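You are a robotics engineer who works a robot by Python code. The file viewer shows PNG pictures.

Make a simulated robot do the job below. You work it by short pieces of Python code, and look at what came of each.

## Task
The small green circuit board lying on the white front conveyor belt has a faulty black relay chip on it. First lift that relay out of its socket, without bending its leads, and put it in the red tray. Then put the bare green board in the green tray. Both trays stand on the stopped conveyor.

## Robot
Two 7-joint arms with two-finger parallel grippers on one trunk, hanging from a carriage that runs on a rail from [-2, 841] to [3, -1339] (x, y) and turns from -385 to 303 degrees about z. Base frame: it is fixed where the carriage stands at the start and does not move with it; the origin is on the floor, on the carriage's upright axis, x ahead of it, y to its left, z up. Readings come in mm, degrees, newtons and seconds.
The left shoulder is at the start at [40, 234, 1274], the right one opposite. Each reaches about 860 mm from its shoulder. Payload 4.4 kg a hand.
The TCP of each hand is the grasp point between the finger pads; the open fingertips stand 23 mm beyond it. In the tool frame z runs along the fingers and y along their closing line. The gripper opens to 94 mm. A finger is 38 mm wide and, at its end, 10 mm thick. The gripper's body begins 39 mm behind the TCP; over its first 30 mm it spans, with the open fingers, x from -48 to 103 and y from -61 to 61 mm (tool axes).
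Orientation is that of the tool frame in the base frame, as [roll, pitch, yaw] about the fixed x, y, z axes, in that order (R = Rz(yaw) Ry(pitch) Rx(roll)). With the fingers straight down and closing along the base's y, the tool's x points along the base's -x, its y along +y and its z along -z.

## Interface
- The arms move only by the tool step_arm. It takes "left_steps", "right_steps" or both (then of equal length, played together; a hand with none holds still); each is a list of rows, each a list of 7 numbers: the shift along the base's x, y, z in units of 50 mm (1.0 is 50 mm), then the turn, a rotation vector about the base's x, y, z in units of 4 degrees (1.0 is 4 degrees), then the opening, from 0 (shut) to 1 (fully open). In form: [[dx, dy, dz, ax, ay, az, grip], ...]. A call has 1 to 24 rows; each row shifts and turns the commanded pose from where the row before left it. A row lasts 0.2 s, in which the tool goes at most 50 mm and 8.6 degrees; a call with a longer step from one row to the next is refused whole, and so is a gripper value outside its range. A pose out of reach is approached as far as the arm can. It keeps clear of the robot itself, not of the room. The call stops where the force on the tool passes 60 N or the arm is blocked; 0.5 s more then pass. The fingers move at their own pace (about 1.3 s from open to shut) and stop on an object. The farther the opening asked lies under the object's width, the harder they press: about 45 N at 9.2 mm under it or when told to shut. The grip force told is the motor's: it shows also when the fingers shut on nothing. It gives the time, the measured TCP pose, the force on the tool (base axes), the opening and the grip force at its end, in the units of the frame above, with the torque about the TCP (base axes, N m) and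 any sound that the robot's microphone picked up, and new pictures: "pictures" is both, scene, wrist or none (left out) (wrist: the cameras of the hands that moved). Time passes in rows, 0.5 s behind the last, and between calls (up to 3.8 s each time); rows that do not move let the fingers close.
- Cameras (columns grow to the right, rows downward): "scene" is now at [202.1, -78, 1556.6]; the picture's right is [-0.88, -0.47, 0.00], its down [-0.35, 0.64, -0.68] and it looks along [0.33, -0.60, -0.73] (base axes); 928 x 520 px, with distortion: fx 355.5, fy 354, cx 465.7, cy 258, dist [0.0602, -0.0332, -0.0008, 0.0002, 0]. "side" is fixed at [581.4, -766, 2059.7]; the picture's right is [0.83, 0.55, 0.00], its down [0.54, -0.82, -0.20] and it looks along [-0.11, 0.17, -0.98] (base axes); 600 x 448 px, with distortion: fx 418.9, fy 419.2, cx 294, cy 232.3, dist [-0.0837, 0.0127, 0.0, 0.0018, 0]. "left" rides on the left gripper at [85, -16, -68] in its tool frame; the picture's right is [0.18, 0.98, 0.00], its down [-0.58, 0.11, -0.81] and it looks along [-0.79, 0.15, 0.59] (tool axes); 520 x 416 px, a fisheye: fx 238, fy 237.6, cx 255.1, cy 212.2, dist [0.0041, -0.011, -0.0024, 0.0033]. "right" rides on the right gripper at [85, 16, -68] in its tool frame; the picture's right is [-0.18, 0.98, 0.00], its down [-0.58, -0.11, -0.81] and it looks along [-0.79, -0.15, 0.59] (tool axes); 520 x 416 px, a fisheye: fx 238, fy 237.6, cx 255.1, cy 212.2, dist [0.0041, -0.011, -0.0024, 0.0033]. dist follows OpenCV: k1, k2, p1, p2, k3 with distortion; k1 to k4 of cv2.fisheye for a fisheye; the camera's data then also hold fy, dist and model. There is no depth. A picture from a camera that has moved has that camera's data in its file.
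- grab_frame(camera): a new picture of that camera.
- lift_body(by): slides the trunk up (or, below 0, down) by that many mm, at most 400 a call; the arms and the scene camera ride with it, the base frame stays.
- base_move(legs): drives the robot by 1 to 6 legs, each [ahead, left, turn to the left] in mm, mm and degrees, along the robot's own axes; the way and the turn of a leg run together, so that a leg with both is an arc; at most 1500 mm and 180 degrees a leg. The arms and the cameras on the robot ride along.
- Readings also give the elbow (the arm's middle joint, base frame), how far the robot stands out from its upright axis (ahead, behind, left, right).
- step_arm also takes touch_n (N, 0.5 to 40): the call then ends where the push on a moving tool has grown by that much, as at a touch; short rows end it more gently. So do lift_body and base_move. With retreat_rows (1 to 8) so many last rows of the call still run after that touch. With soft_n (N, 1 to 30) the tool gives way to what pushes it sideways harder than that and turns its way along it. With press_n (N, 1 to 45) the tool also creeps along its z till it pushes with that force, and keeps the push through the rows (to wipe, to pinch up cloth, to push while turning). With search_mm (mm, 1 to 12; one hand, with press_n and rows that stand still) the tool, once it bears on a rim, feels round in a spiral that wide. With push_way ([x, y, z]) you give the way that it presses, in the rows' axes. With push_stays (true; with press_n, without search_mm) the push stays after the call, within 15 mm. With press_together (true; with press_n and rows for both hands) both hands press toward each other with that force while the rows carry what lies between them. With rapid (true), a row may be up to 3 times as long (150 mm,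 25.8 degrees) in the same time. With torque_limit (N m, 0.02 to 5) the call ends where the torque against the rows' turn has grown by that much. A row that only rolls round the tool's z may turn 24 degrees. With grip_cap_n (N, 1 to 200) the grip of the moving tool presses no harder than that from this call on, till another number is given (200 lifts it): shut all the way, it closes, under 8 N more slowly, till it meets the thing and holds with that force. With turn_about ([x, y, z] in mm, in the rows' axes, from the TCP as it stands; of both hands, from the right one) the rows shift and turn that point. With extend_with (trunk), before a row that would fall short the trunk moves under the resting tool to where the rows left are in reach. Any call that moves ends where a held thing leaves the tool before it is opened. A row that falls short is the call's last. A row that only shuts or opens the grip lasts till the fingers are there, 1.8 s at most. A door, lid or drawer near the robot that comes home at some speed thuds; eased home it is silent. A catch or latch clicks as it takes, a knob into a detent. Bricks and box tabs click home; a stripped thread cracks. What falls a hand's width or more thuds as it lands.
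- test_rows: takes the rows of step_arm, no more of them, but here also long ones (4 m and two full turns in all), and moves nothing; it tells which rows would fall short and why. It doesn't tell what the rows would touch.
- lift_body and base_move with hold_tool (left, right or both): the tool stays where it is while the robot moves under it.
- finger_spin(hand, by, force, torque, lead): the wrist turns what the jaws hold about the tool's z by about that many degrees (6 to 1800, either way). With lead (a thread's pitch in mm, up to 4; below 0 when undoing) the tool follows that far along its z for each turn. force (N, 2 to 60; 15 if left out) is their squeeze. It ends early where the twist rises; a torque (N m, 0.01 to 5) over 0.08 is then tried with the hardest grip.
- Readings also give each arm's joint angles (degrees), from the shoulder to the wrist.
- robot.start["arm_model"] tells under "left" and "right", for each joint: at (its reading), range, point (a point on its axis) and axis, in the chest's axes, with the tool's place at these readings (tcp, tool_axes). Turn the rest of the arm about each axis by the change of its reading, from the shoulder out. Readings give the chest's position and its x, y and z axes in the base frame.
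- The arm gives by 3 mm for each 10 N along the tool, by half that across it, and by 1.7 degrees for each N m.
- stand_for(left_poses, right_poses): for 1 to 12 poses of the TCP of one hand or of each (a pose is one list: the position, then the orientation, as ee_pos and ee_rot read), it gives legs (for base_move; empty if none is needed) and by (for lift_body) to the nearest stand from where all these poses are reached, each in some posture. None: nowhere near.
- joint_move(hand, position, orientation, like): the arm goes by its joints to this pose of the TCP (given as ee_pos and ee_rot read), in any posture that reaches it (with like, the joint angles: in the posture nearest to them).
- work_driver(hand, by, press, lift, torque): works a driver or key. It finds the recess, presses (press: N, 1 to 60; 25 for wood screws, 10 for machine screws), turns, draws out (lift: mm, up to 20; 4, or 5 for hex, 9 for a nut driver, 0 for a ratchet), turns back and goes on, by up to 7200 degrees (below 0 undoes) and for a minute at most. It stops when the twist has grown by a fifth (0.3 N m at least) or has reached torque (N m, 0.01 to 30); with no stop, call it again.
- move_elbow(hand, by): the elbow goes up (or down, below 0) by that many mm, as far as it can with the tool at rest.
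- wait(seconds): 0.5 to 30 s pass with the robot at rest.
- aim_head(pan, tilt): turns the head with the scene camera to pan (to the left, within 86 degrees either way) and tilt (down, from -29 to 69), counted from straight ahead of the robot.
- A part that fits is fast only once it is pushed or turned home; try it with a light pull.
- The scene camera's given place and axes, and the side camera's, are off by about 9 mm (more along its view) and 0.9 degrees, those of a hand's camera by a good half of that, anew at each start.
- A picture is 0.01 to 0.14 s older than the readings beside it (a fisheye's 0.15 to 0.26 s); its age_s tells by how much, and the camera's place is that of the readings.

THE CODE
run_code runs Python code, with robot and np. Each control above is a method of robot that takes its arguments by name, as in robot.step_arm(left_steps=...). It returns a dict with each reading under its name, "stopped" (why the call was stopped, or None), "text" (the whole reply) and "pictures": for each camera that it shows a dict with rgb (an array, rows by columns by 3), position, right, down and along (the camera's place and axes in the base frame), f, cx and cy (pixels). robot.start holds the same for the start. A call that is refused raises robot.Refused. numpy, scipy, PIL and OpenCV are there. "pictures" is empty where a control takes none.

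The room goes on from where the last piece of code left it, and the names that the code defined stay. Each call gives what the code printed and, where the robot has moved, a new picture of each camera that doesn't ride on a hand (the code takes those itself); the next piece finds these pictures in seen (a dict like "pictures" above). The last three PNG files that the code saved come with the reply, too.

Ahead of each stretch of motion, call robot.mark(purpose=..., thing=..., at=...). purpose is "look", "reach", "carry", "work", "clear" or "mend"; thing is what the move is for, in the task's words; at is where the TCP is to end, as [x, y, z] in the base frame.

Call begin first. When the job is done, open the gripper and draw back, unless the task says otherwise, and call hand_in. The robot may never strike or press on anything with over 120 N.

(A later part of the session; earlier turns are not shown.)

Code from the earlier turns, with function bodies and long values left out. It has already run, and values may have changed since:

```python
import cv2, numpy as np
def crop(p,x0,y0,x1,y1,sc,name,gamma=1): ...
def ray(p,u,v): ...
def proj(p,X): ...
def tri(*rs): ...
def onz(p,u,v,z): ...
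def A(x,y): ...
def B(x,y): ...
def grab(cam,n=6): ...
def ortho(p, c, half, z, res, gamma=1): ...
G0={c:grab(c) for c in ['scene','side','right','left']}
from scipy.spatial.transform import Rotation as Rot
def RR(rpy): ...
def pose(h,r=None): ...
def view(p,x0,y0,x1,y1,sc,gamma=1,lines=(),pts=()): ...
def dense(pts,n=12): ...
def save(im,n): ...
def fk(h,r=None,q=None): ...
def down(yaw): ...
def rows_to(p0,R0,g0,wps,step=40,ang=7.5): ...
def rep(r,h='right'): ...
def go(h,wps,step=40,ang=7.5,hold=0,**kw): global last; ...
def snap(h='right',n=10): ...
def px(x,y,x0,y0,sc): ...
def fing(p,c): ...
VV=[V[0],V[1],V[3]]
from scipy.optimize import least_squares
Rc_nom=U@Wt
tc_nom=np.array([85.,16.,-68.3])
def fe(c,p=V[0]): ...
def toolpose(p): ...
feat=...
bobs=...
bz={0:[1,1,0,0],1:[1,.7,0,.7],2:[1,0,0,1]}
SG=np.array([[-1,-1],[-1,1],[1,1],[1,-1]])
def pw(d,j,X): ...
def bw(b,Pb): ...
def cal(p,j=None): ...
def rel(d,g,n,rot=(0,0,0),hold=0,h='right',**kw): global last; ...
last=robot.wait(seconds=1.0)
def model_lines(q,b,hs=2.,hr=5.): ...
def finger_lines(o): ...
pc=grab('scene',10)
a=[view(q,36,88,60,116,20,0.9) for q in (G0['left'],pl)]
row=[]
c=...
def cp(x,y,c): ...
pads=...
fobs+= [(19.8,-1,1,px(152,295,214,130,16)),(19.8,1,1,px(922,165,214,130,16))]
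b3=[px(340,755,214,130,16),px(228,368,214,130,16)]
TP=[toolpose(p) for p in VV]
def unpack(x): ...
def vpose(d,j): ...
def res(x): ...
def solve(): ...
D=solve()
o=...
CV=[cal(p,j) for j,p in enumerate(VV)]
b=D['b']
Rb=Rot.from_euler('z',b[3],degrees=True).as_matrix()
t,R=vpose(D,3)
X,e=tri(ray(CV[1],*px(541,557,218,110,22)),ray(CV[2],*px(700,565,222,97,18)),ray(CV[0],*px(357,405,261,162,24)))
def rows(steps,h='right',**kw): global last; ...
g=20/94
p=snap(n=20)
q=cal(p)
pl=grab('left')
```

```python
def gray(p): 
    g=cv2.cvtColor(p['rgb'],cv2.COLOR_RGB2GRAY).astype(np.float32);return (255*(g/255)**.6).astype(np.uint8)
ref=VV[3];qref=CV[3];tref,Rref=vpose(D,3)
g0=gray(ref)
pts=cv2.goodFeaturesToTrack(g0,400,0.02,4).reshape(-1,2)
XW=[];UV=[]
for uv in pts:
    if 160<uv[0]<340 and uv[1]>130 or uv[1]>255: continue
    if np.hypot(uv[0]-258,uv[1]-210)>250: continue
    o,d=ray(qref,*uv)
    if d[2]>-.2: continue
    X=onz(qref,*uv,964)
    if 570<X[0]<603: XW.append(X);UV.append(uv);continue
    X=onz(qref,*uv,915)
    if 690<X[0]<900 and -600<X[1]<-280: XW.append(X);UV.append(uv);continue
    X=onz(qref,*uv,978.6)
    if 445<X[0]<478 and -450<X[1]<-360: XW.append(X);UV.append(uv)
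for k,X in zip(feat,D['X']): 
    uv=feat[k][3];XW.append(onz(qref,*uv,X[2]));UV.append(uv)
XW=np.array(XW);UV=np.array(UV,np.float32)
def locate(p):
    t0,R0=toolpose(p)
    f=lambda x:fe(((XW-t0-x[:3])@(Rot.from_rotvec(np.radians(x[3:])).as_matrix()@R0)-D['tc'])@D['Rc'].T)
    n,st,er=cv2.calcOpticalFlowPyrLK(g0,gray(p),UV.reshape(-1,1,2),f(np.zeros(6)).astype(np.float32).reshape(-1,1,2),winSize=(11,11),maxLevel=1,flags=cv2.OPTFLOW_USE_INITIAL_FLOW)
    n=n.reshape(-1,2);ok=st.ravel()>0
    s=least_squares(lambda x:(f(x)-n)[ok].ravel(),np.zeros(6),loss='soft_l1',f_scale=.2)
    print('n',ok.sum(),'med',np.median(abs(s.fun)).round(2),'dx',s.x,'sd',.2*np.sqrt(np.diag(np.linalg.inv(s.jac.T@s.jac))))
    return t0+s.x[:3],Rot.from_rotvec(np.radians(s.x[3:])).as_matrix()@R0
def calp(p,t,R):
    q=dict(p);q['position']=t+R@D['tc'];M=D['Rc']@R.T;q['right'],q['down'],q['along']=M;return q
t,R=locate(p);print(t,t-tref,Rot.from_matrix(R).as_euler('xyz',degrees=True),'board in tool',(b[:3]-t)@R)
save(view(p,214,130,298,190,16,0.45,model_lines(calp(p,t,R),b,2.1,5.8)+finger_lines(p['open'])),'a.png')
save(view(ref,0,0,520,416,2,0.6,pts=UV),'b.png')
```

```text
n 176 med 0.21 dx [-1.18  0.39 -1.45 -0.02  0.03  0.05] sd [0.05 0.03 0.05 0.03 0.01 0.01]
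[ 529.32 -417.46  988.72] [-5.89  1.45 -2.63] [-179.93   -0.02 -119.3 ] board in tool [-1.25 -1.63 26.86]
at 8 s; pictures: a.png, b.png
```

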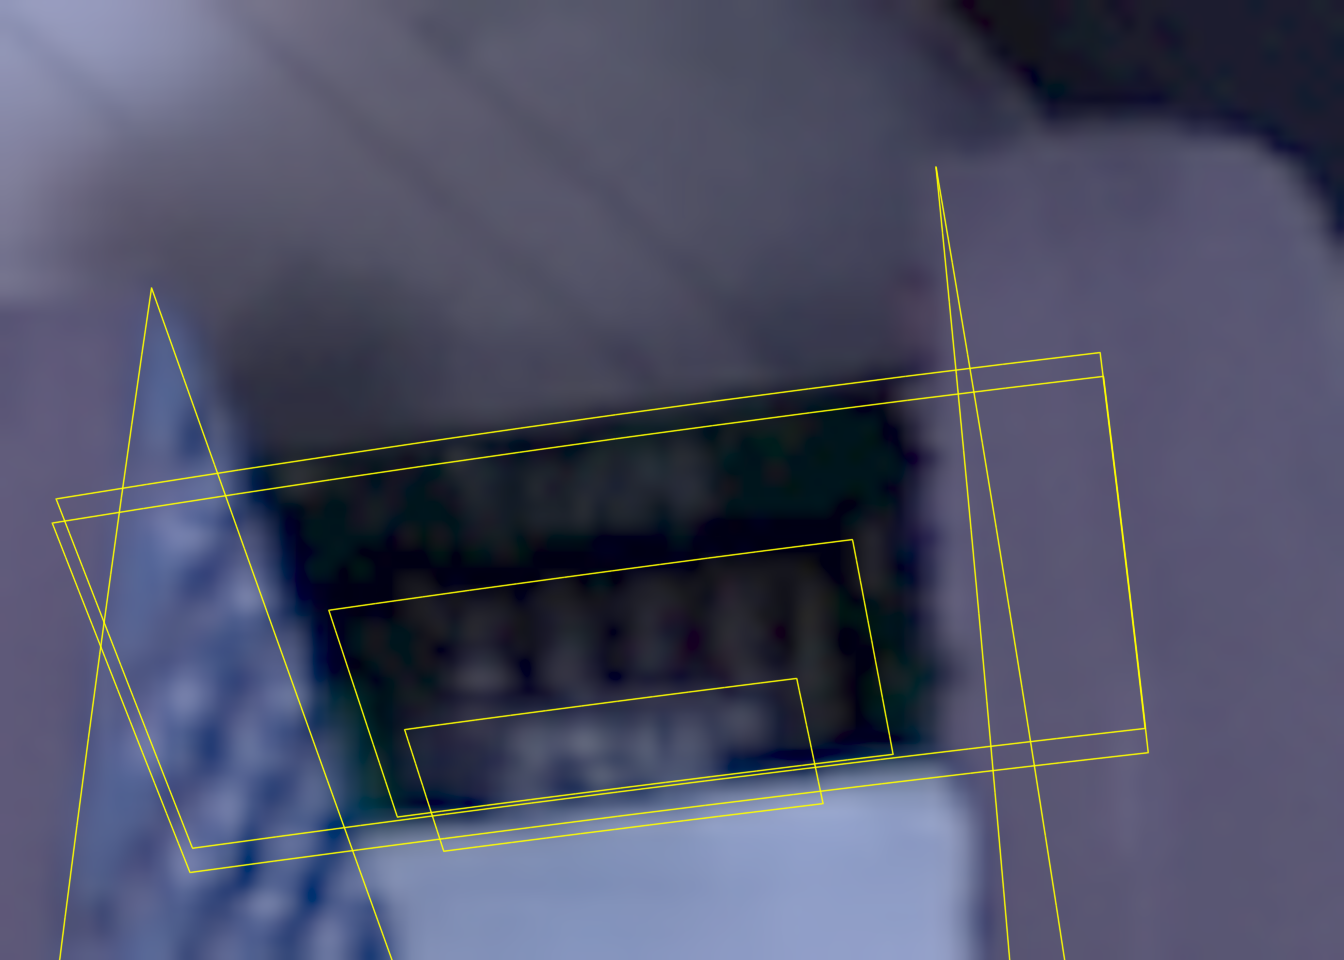

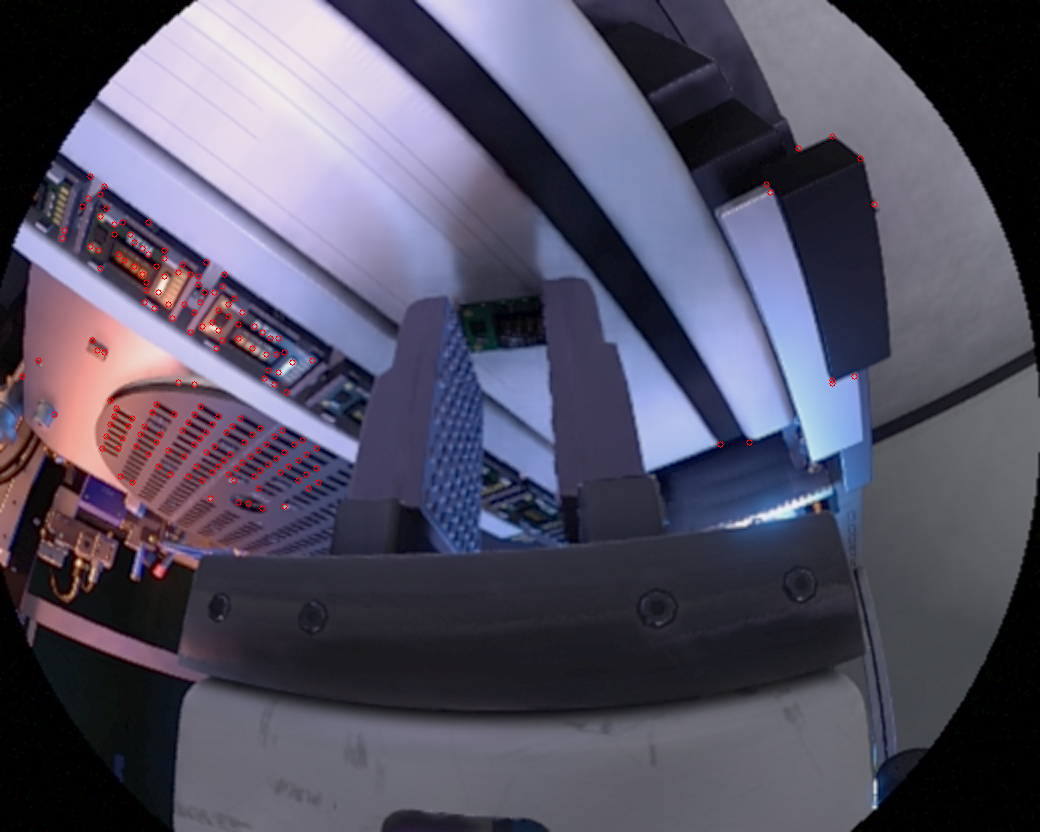

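```python
robot.mark(purpose='reach',thing='black relay chip',at=[531.3,-418.2,989])
rows([[1.15,-.65,0,0,0,0,g],[0,0,0,0,0,0,0],[0]*7,[0]*7],grip_cap_n=6)
p=snap(n=20);t,R=locate(p);print(t,t-tref,Rot.from_matrix(R).as_euler('xyz',degrees=True),'board in tool',(b[:3]-t)@R)
save(view(p,214,130,298,190,16,0.45,model_lines(calp(p,t,R),b,2.1,5.2)+finger_lines(p['open'])),'a.png')
save(view(p,214,130,298,190,16,0.4),'b.png')
pl=grab('left');save(view(pl,15,70,85,135,14,0.8),'c.png')
```

```text
t 9.4 stopped None
  ee_pos [530.8, -418.5, 988.8]
  ee_rot [180.0, 0.0, -119.5]
  wrist_force [-0.7, 1.2, -0.5]
  torque [0.05, 0.0, 0.01]
  opening 11.3
  grip_force 5.9
  joint angles [-66.2, 131.8, 29.4, 90.4, 110.4, -49.3, -34.6]
  elbow [290.5, -503.6, 1358.5]
  | right joints allow a turn about the tool's z of: [220.0, -130.0]
  | robot x, y, heading: [-2.3, -2.5, 0.3]
  | chest position: [-1.0, 0.8, 1274.0]
n 176 med 0.17 dx [-0.17  0.73 -1.03 -0.03 -0.04  0.08] sd [0.05 0.03 0.04 0.03 0.01 0.01]
[ 530.92 -418.03  988.78] [-4.29  0.88 -2.56] [-179.92    0.   -119.32] board in tool [-0.95  0.06 26.93]
at 9 s; pictures: scene, side, a.png, b.png, c.png
```

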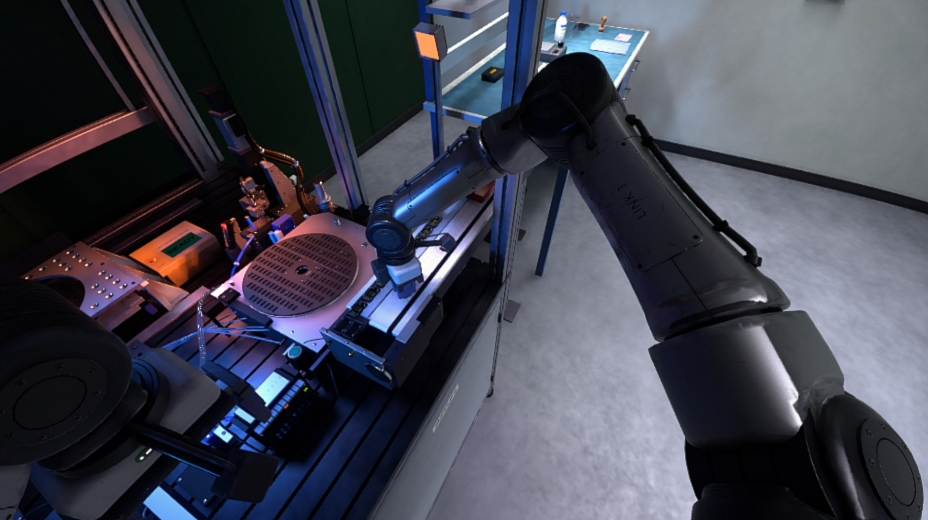

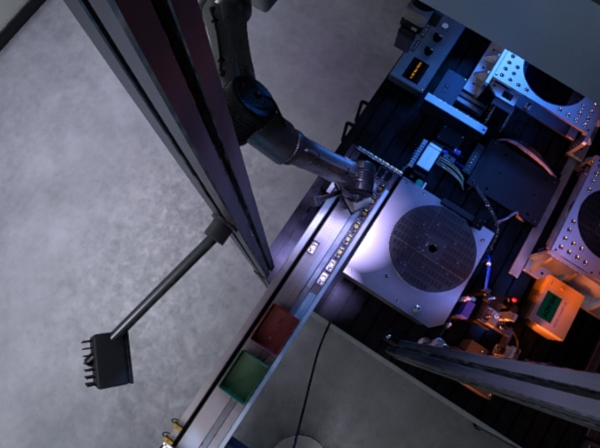

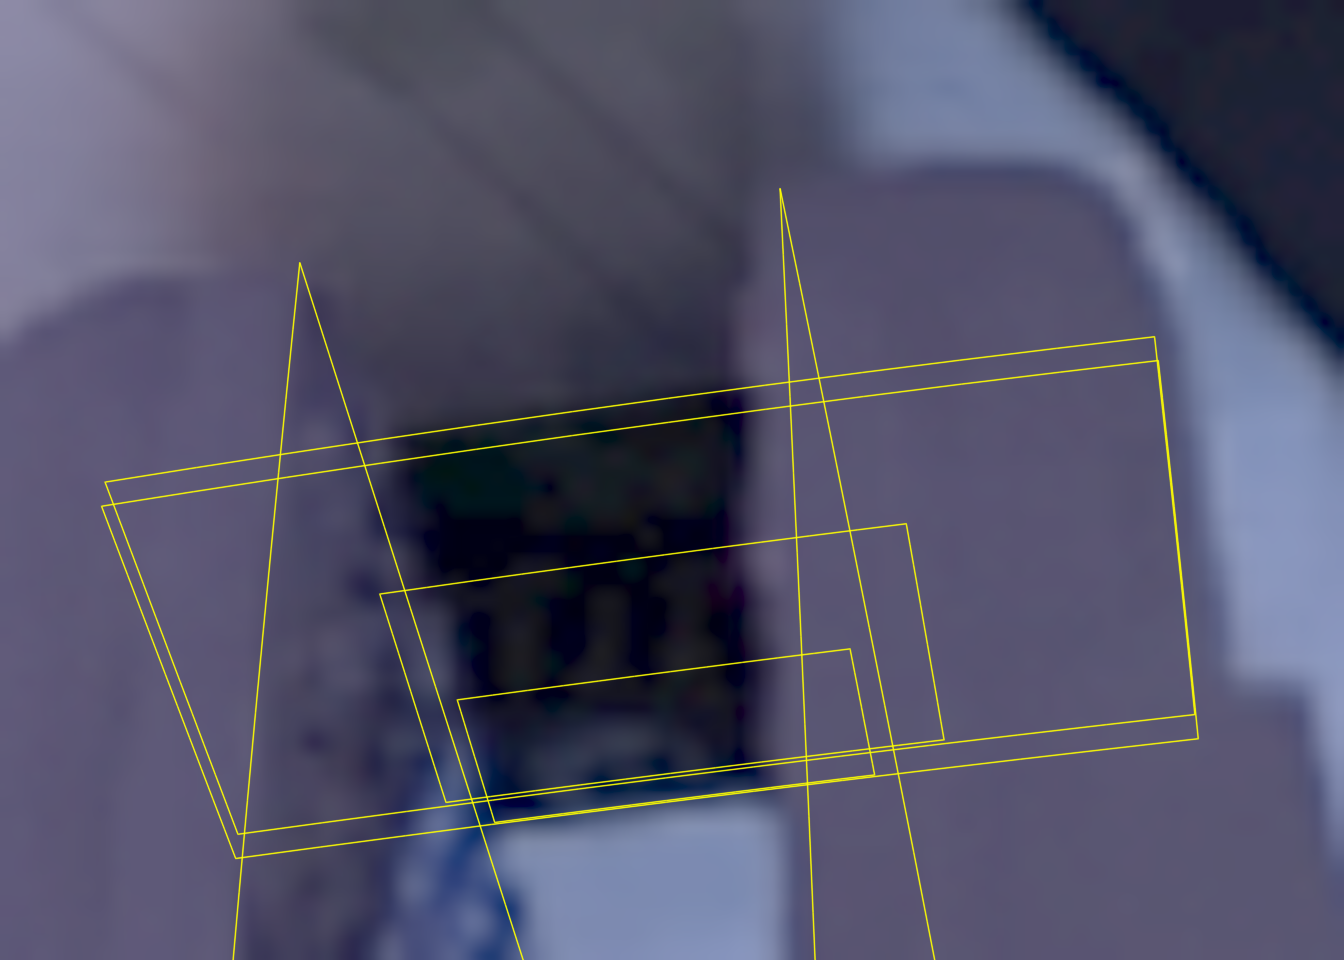

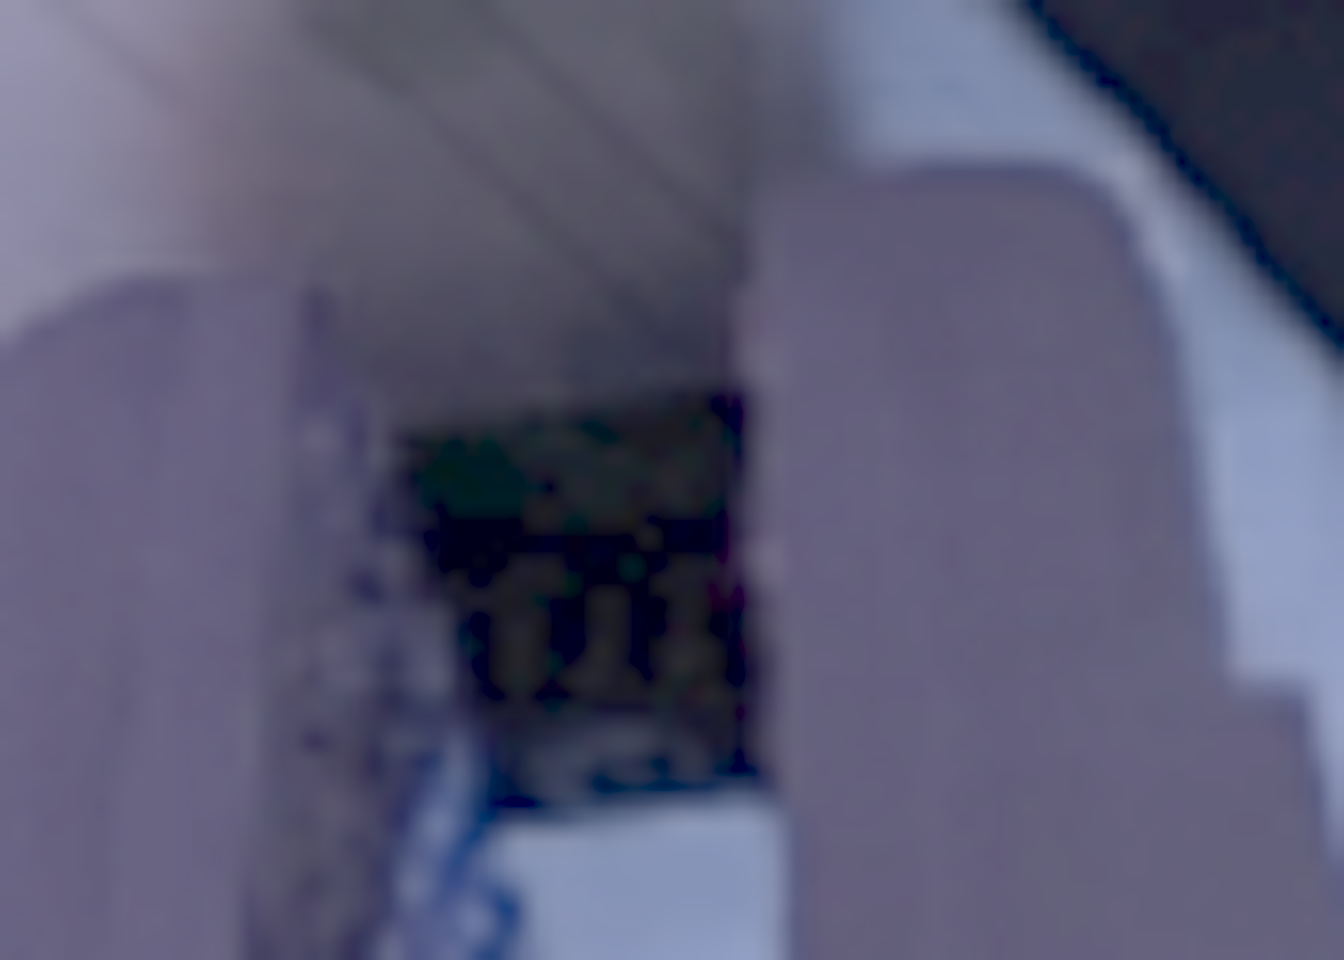

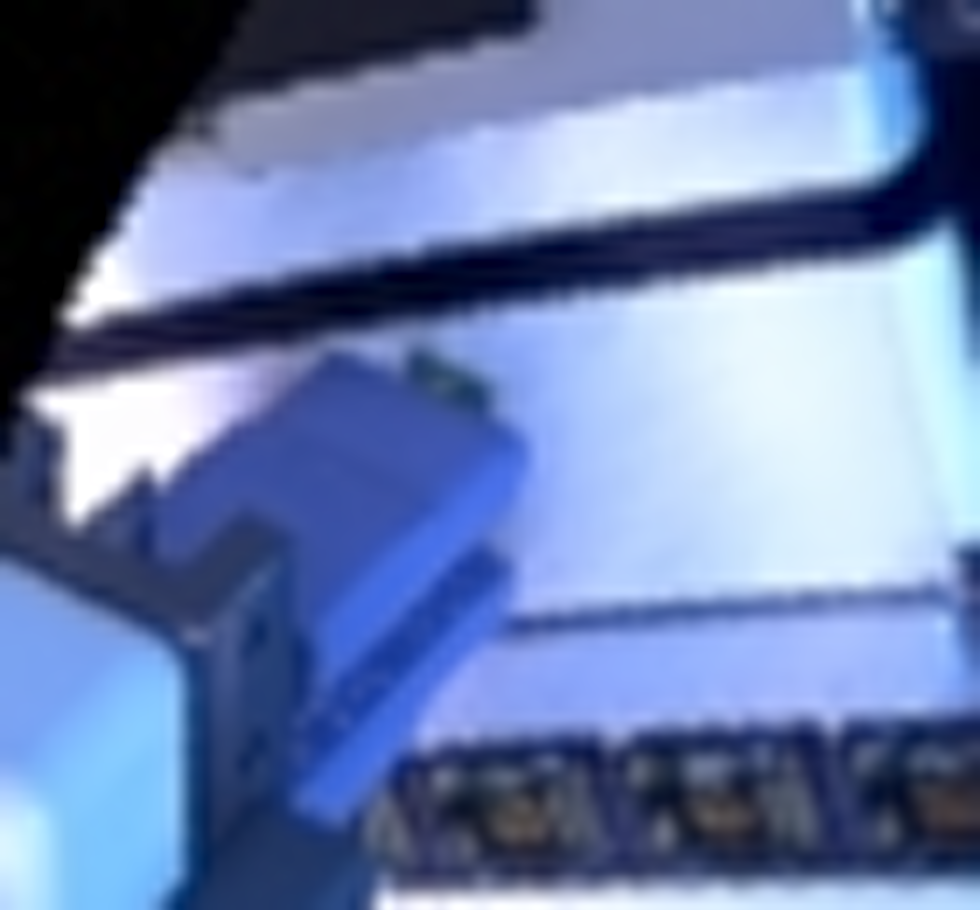

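```python
robot.mark(purpose='work',thing='black relay chip',at=[530.9,-418.1,997])
rows([[0,0,z,0,0,0,0] for z in (.6,.8,.8,.8,1,1,1.5,1.5)]+[[0]*7]*2)
p=snap(n=20);t,R=locate(p);print(t,t-tref,Rot.from_matrix(R).as_euler('xyz',degrees=True),'board in tool',(b[:3]-t)@R)
save(view(p,214,130,298,190,16,0.45,model_lines(calp(p,t,R),b,2.1,5.2)[:3]),'a.png')
save(view(p,214,130,298,190,16,0.4),'b.png')
pl=grab('left');save(view(pl,15,70,85,135,14,0.8),'c.png')
```

```text
t 11.5 stopped None
  ee_pos [530.7, -416.6, 997.3]
  ee_rot [180.0, 0.0, -119.3]
  wrist_force [-1.0, 0.1, 0.3]
  torque [0.01, -0.01, -0.01]
  opening 11.4
  grip_force 6.5
  joint angles [-65.1, 131.6, 29.3, 91.1, 110.4, -50.1, -34.4]
  elbow [286.7, -504.9, 1359.5]
  | right joints allow a turn about the tool's z of: [220.0, -140.0]
  | robot x, y, heading: [-2.3, -2.5, 0.3]
  | chest position: [-1.0, 0.8, 1274.0]
n 176 med 0.15 dx [-0.39 -0.28 -1.2   0.06 -0.06 -0.02] sd [0.05 0.03 0.05 0.03 0.01 0.01]
[ 530.49 -417.28  996.26] [-4.72  1.62  4.91] [-179.92    0.08 -119.28] board in tool [-0.47 -0.68 34.4 ]
at 12 s; pictures: scene, side, a.png, b.png, c.png
```

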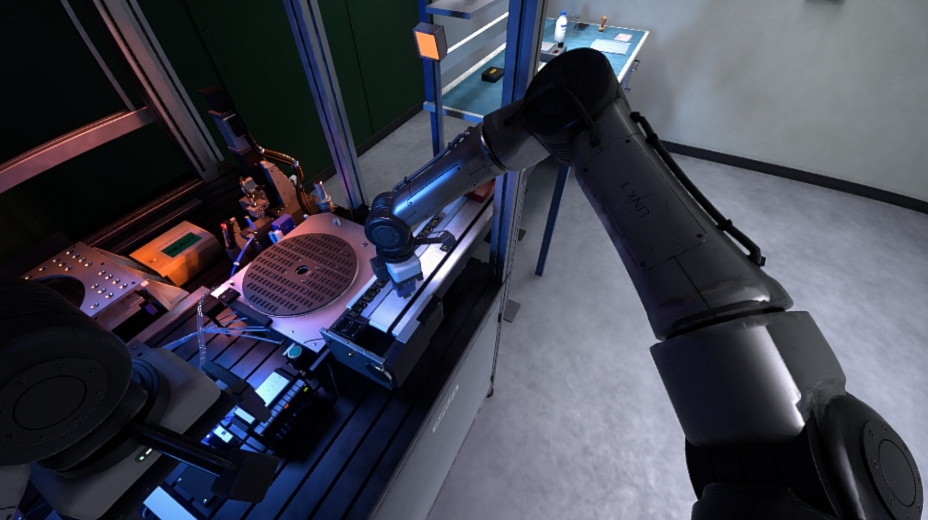

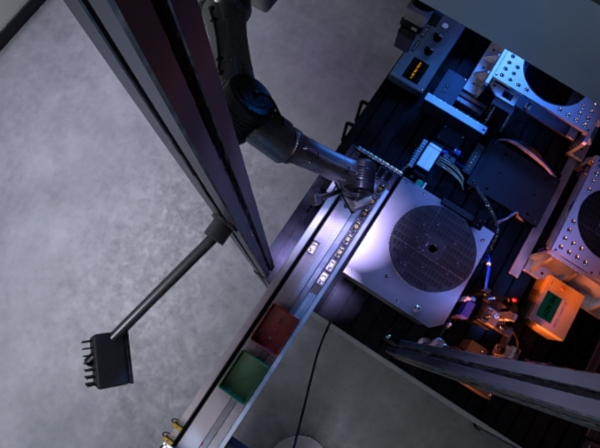

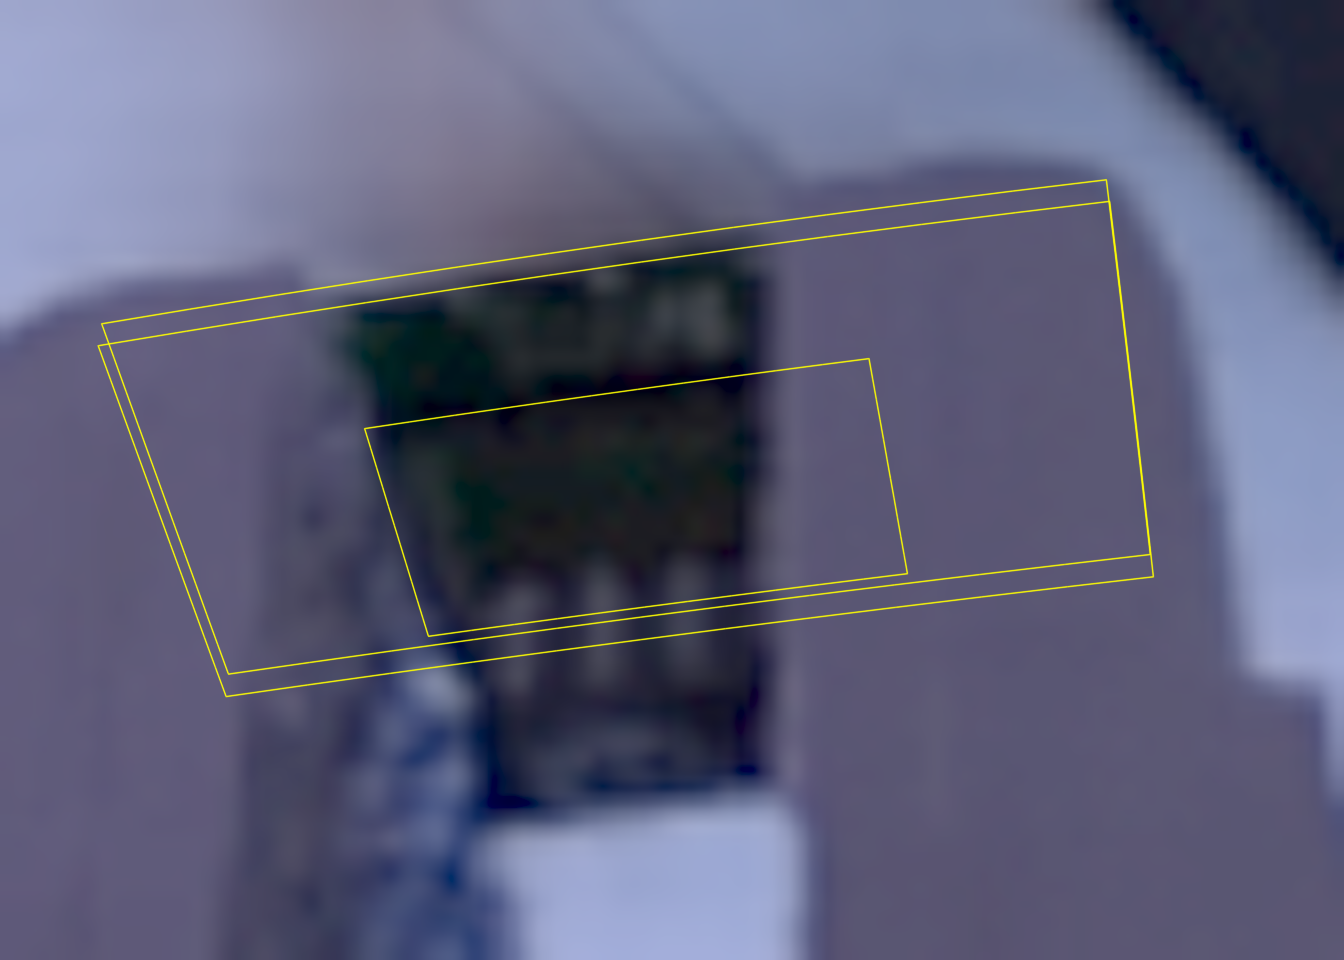

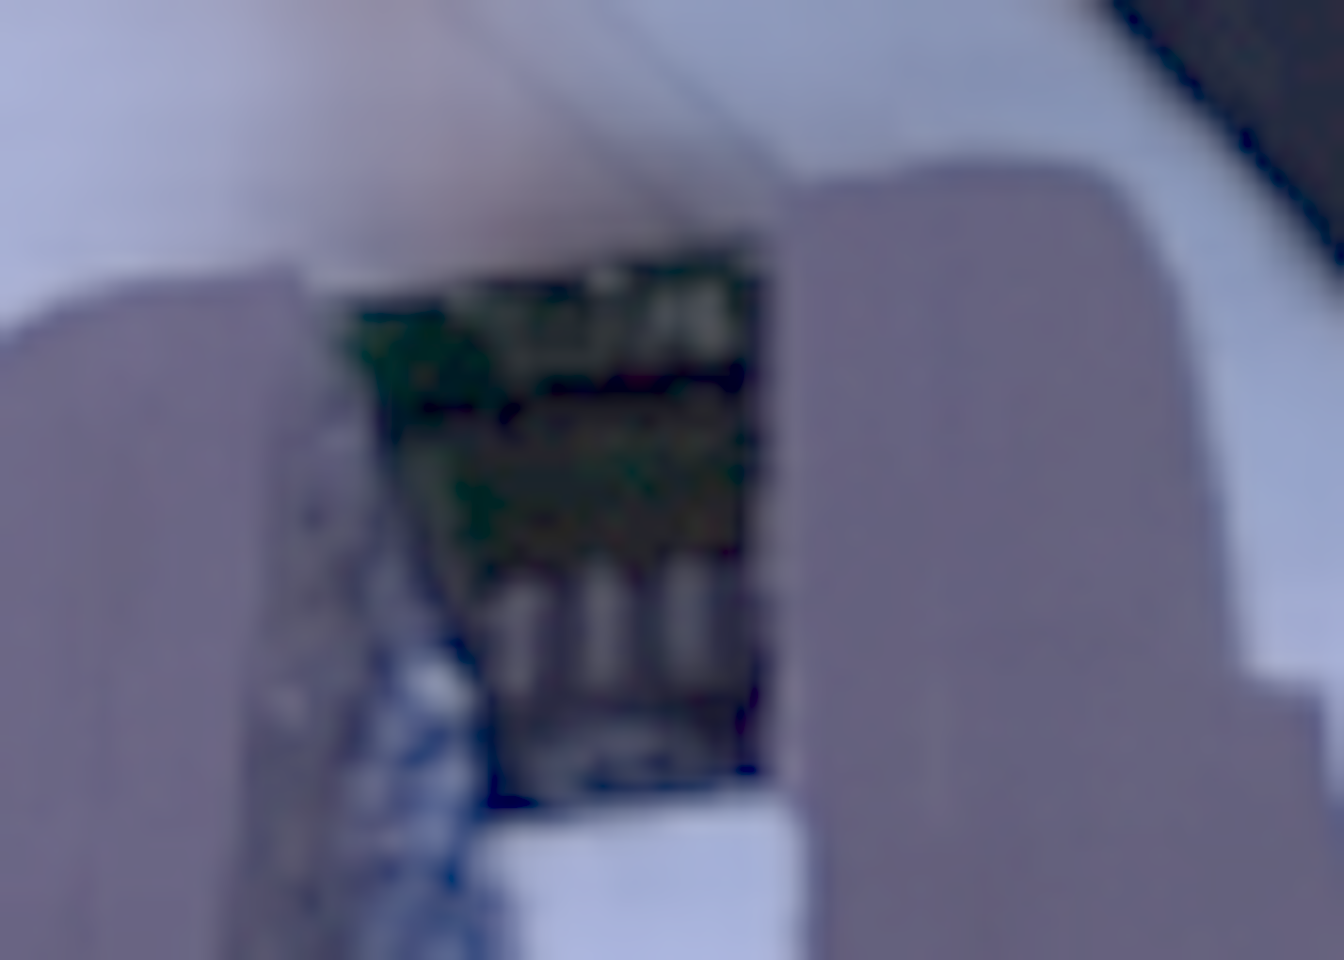

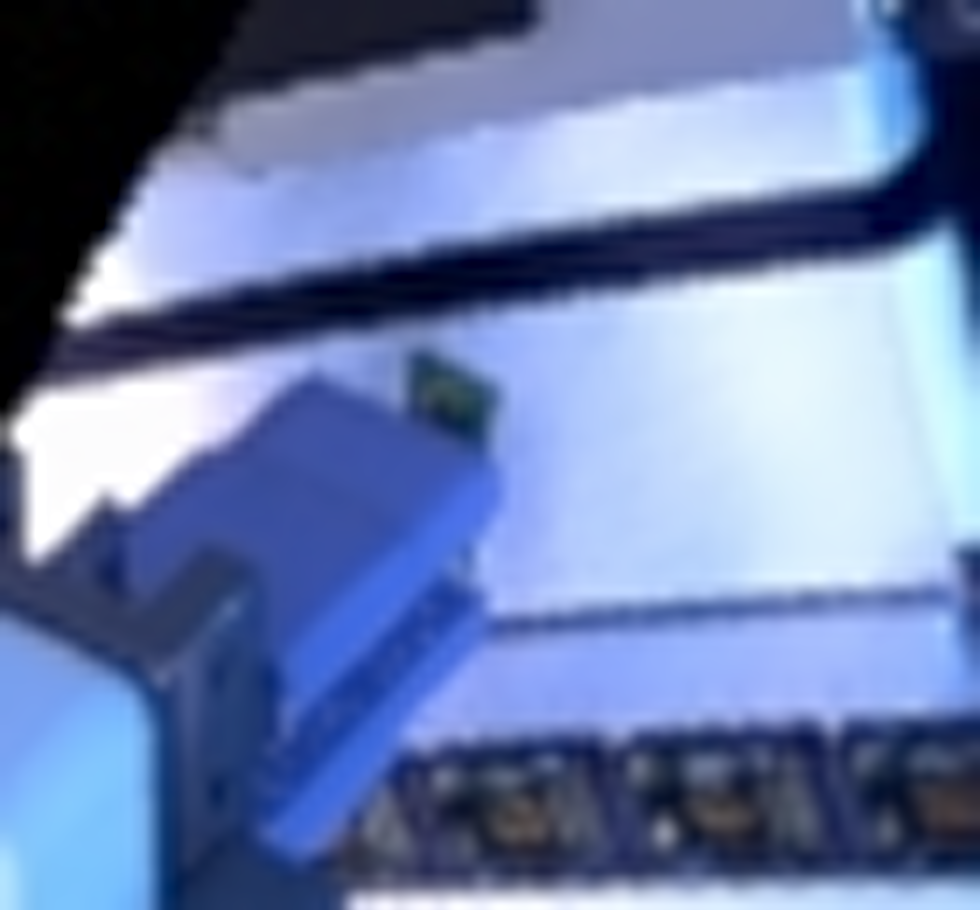

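```python
def bez(P,n):
    P=np.array(P,float);s=np.linspace(0,1,200)[:,None]
    from math import comb
    m=len(P)-1;C=sum(comb(m,i)*s**i*(1-s)**(m-i)*P[i] for i in range(m+1))
    L=np.r_[0,np.cumsum(np.linalg.norm(np.diff(C,axis=0),axis=1))]
    u=np.linspace(0,1,n+1);u=.4*u+.6*(3*u*u-2*u**3)
    return np.stack([np.interp(u*L[-1],L,C[:,k]) for k in range(3)],1),u
def curve(P,n,dyaw,g):
    C,u=bez(P,n);return [[*d,0,0,dyaw*du,g] for d,du in zip(np.diff(C,axis=0),np.diff(u))]
def test(steps): print(robot.test_rows(right_steps=[[float(s[0]/50),float(s[1]/50),float(s[2]/50),float(s[3]/4),float(s[4]/4),float(s[5]/4),float(s[6])] for s in steps])['text'])
t0=pose('right')[0]
st=curve([t0,t0+[0,0,90],[450,-400,1090],[290,-390,1090]],10,0,0)
test(st)
robot.mark(purpose='carry',thing='black relay chip',at=[290,-390,1090])
rows(st)
print(fk('right'));print(last['stands out'])
p=snap();save(view(p,0,0,520,416,2,0.6),'a.png')
```

```text
every row is in reach
t 13.9 stopped None
  ee_pos [290.2, -389.1, 1090.3]
  ee_rot [-179.8, 0.1, -119.4]
  wrist_force [-0.3, -0.5, -0.7]
  torque [0.0, 0.03, -0.04]
  opening 11.4
  grip_force 5.9
  joint angles [1.6, 106.7, -16.4, 141.3, 89.1, -67.7, -11.7]
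  elbow [68.9, -595.1, 1374.7]
  | right joints allow a turn about the tool's z of: [180.0, -160.0]
  | robot x, y, heading: [-2.3, -2.5, 0.3]
  | chest position: [1.0, -0.1, 1275.5]
[[  41.02 -161.5  1275.5 ]
 [  41.02 -234.5  1275.5 ]
 [  40.18 -342.02 1307.78]
 [  68.3  -595.68 1375.51]
 [ 155.3  -543.87 1335.99]
 [ 290.47 -389.62 1252.64]
 [ 290.74 -389.61 1197.64]
 [ 291.24 -389.62 1090.64]]
[500.0, 94.0, 315.0, 677.0]
at 14 s; pictures: scene, side, a.png
```

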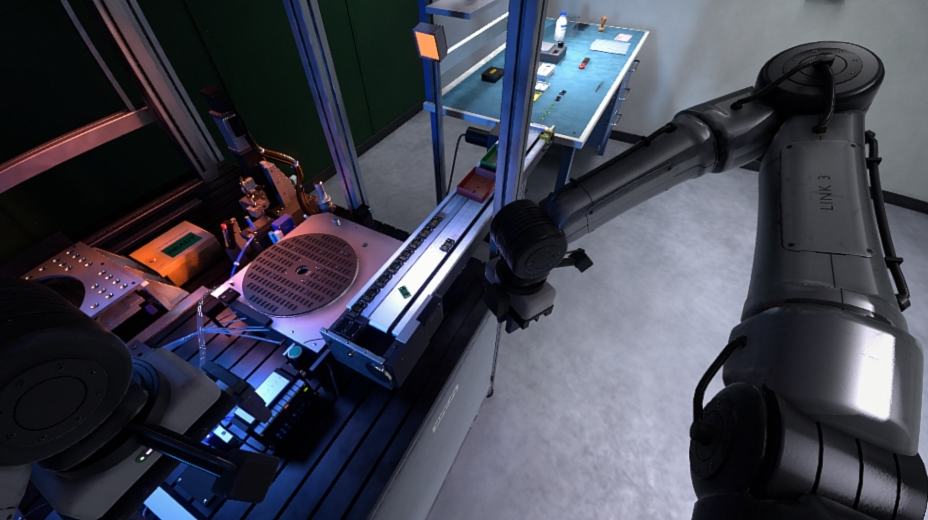

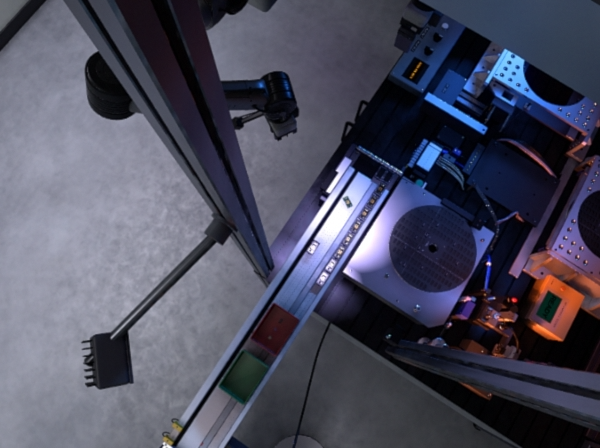

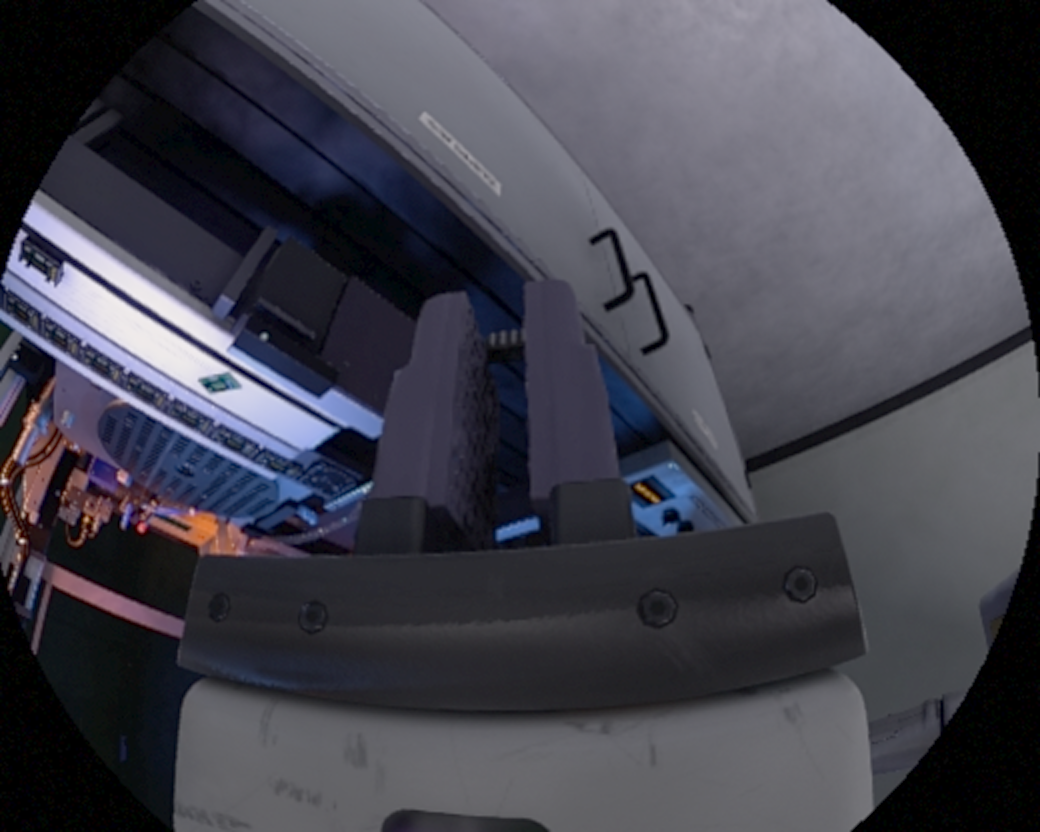

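```python
robot.mark(purpose='carry',thing='black relay chip',at=[290,-860,1090])
last=robot.base_move(legs=[[0,-470,0]]);rep(last);print(last['left_ee_pos'],last['left_wrist_force'])
pc=grab('scene');ps=grab('side')
save(view(pc,0,0,928,520,1.6,0.6),'a.png')
p=snap();save(view(p,0,0,520,416,2,0.6),'b.png')
save(view(ps,205,290,315,415,8,0.5),'c.png')
```

```text
t 16.6 stopped None
  ee_pos [291.9, -858.7, 1090.7]
  ee_rot [-179.8, 0.2, -119.2]
  wrist_force [-0.2, 0.0, 0.2]
  torque [0.04, -0.03, 0.01]
  opening 11.4
  grip_force 5.6
  joint angles [1.7, 106.8, -16.7, 141.2, 89.2, -67.5, -11.9]
  elbow [67.4, -1059.8, 1378.4]
  | robot x, y, heading: [-0.2, -467.8, 0.0]
  | chest position: [-0.3, -467.5, 1276.3]
[447.3, -515.2, 1223.5] [-0.4, 0.6, -0.7]
at 17 s; pictures: scene, side, a.png, b.png, c.png
```

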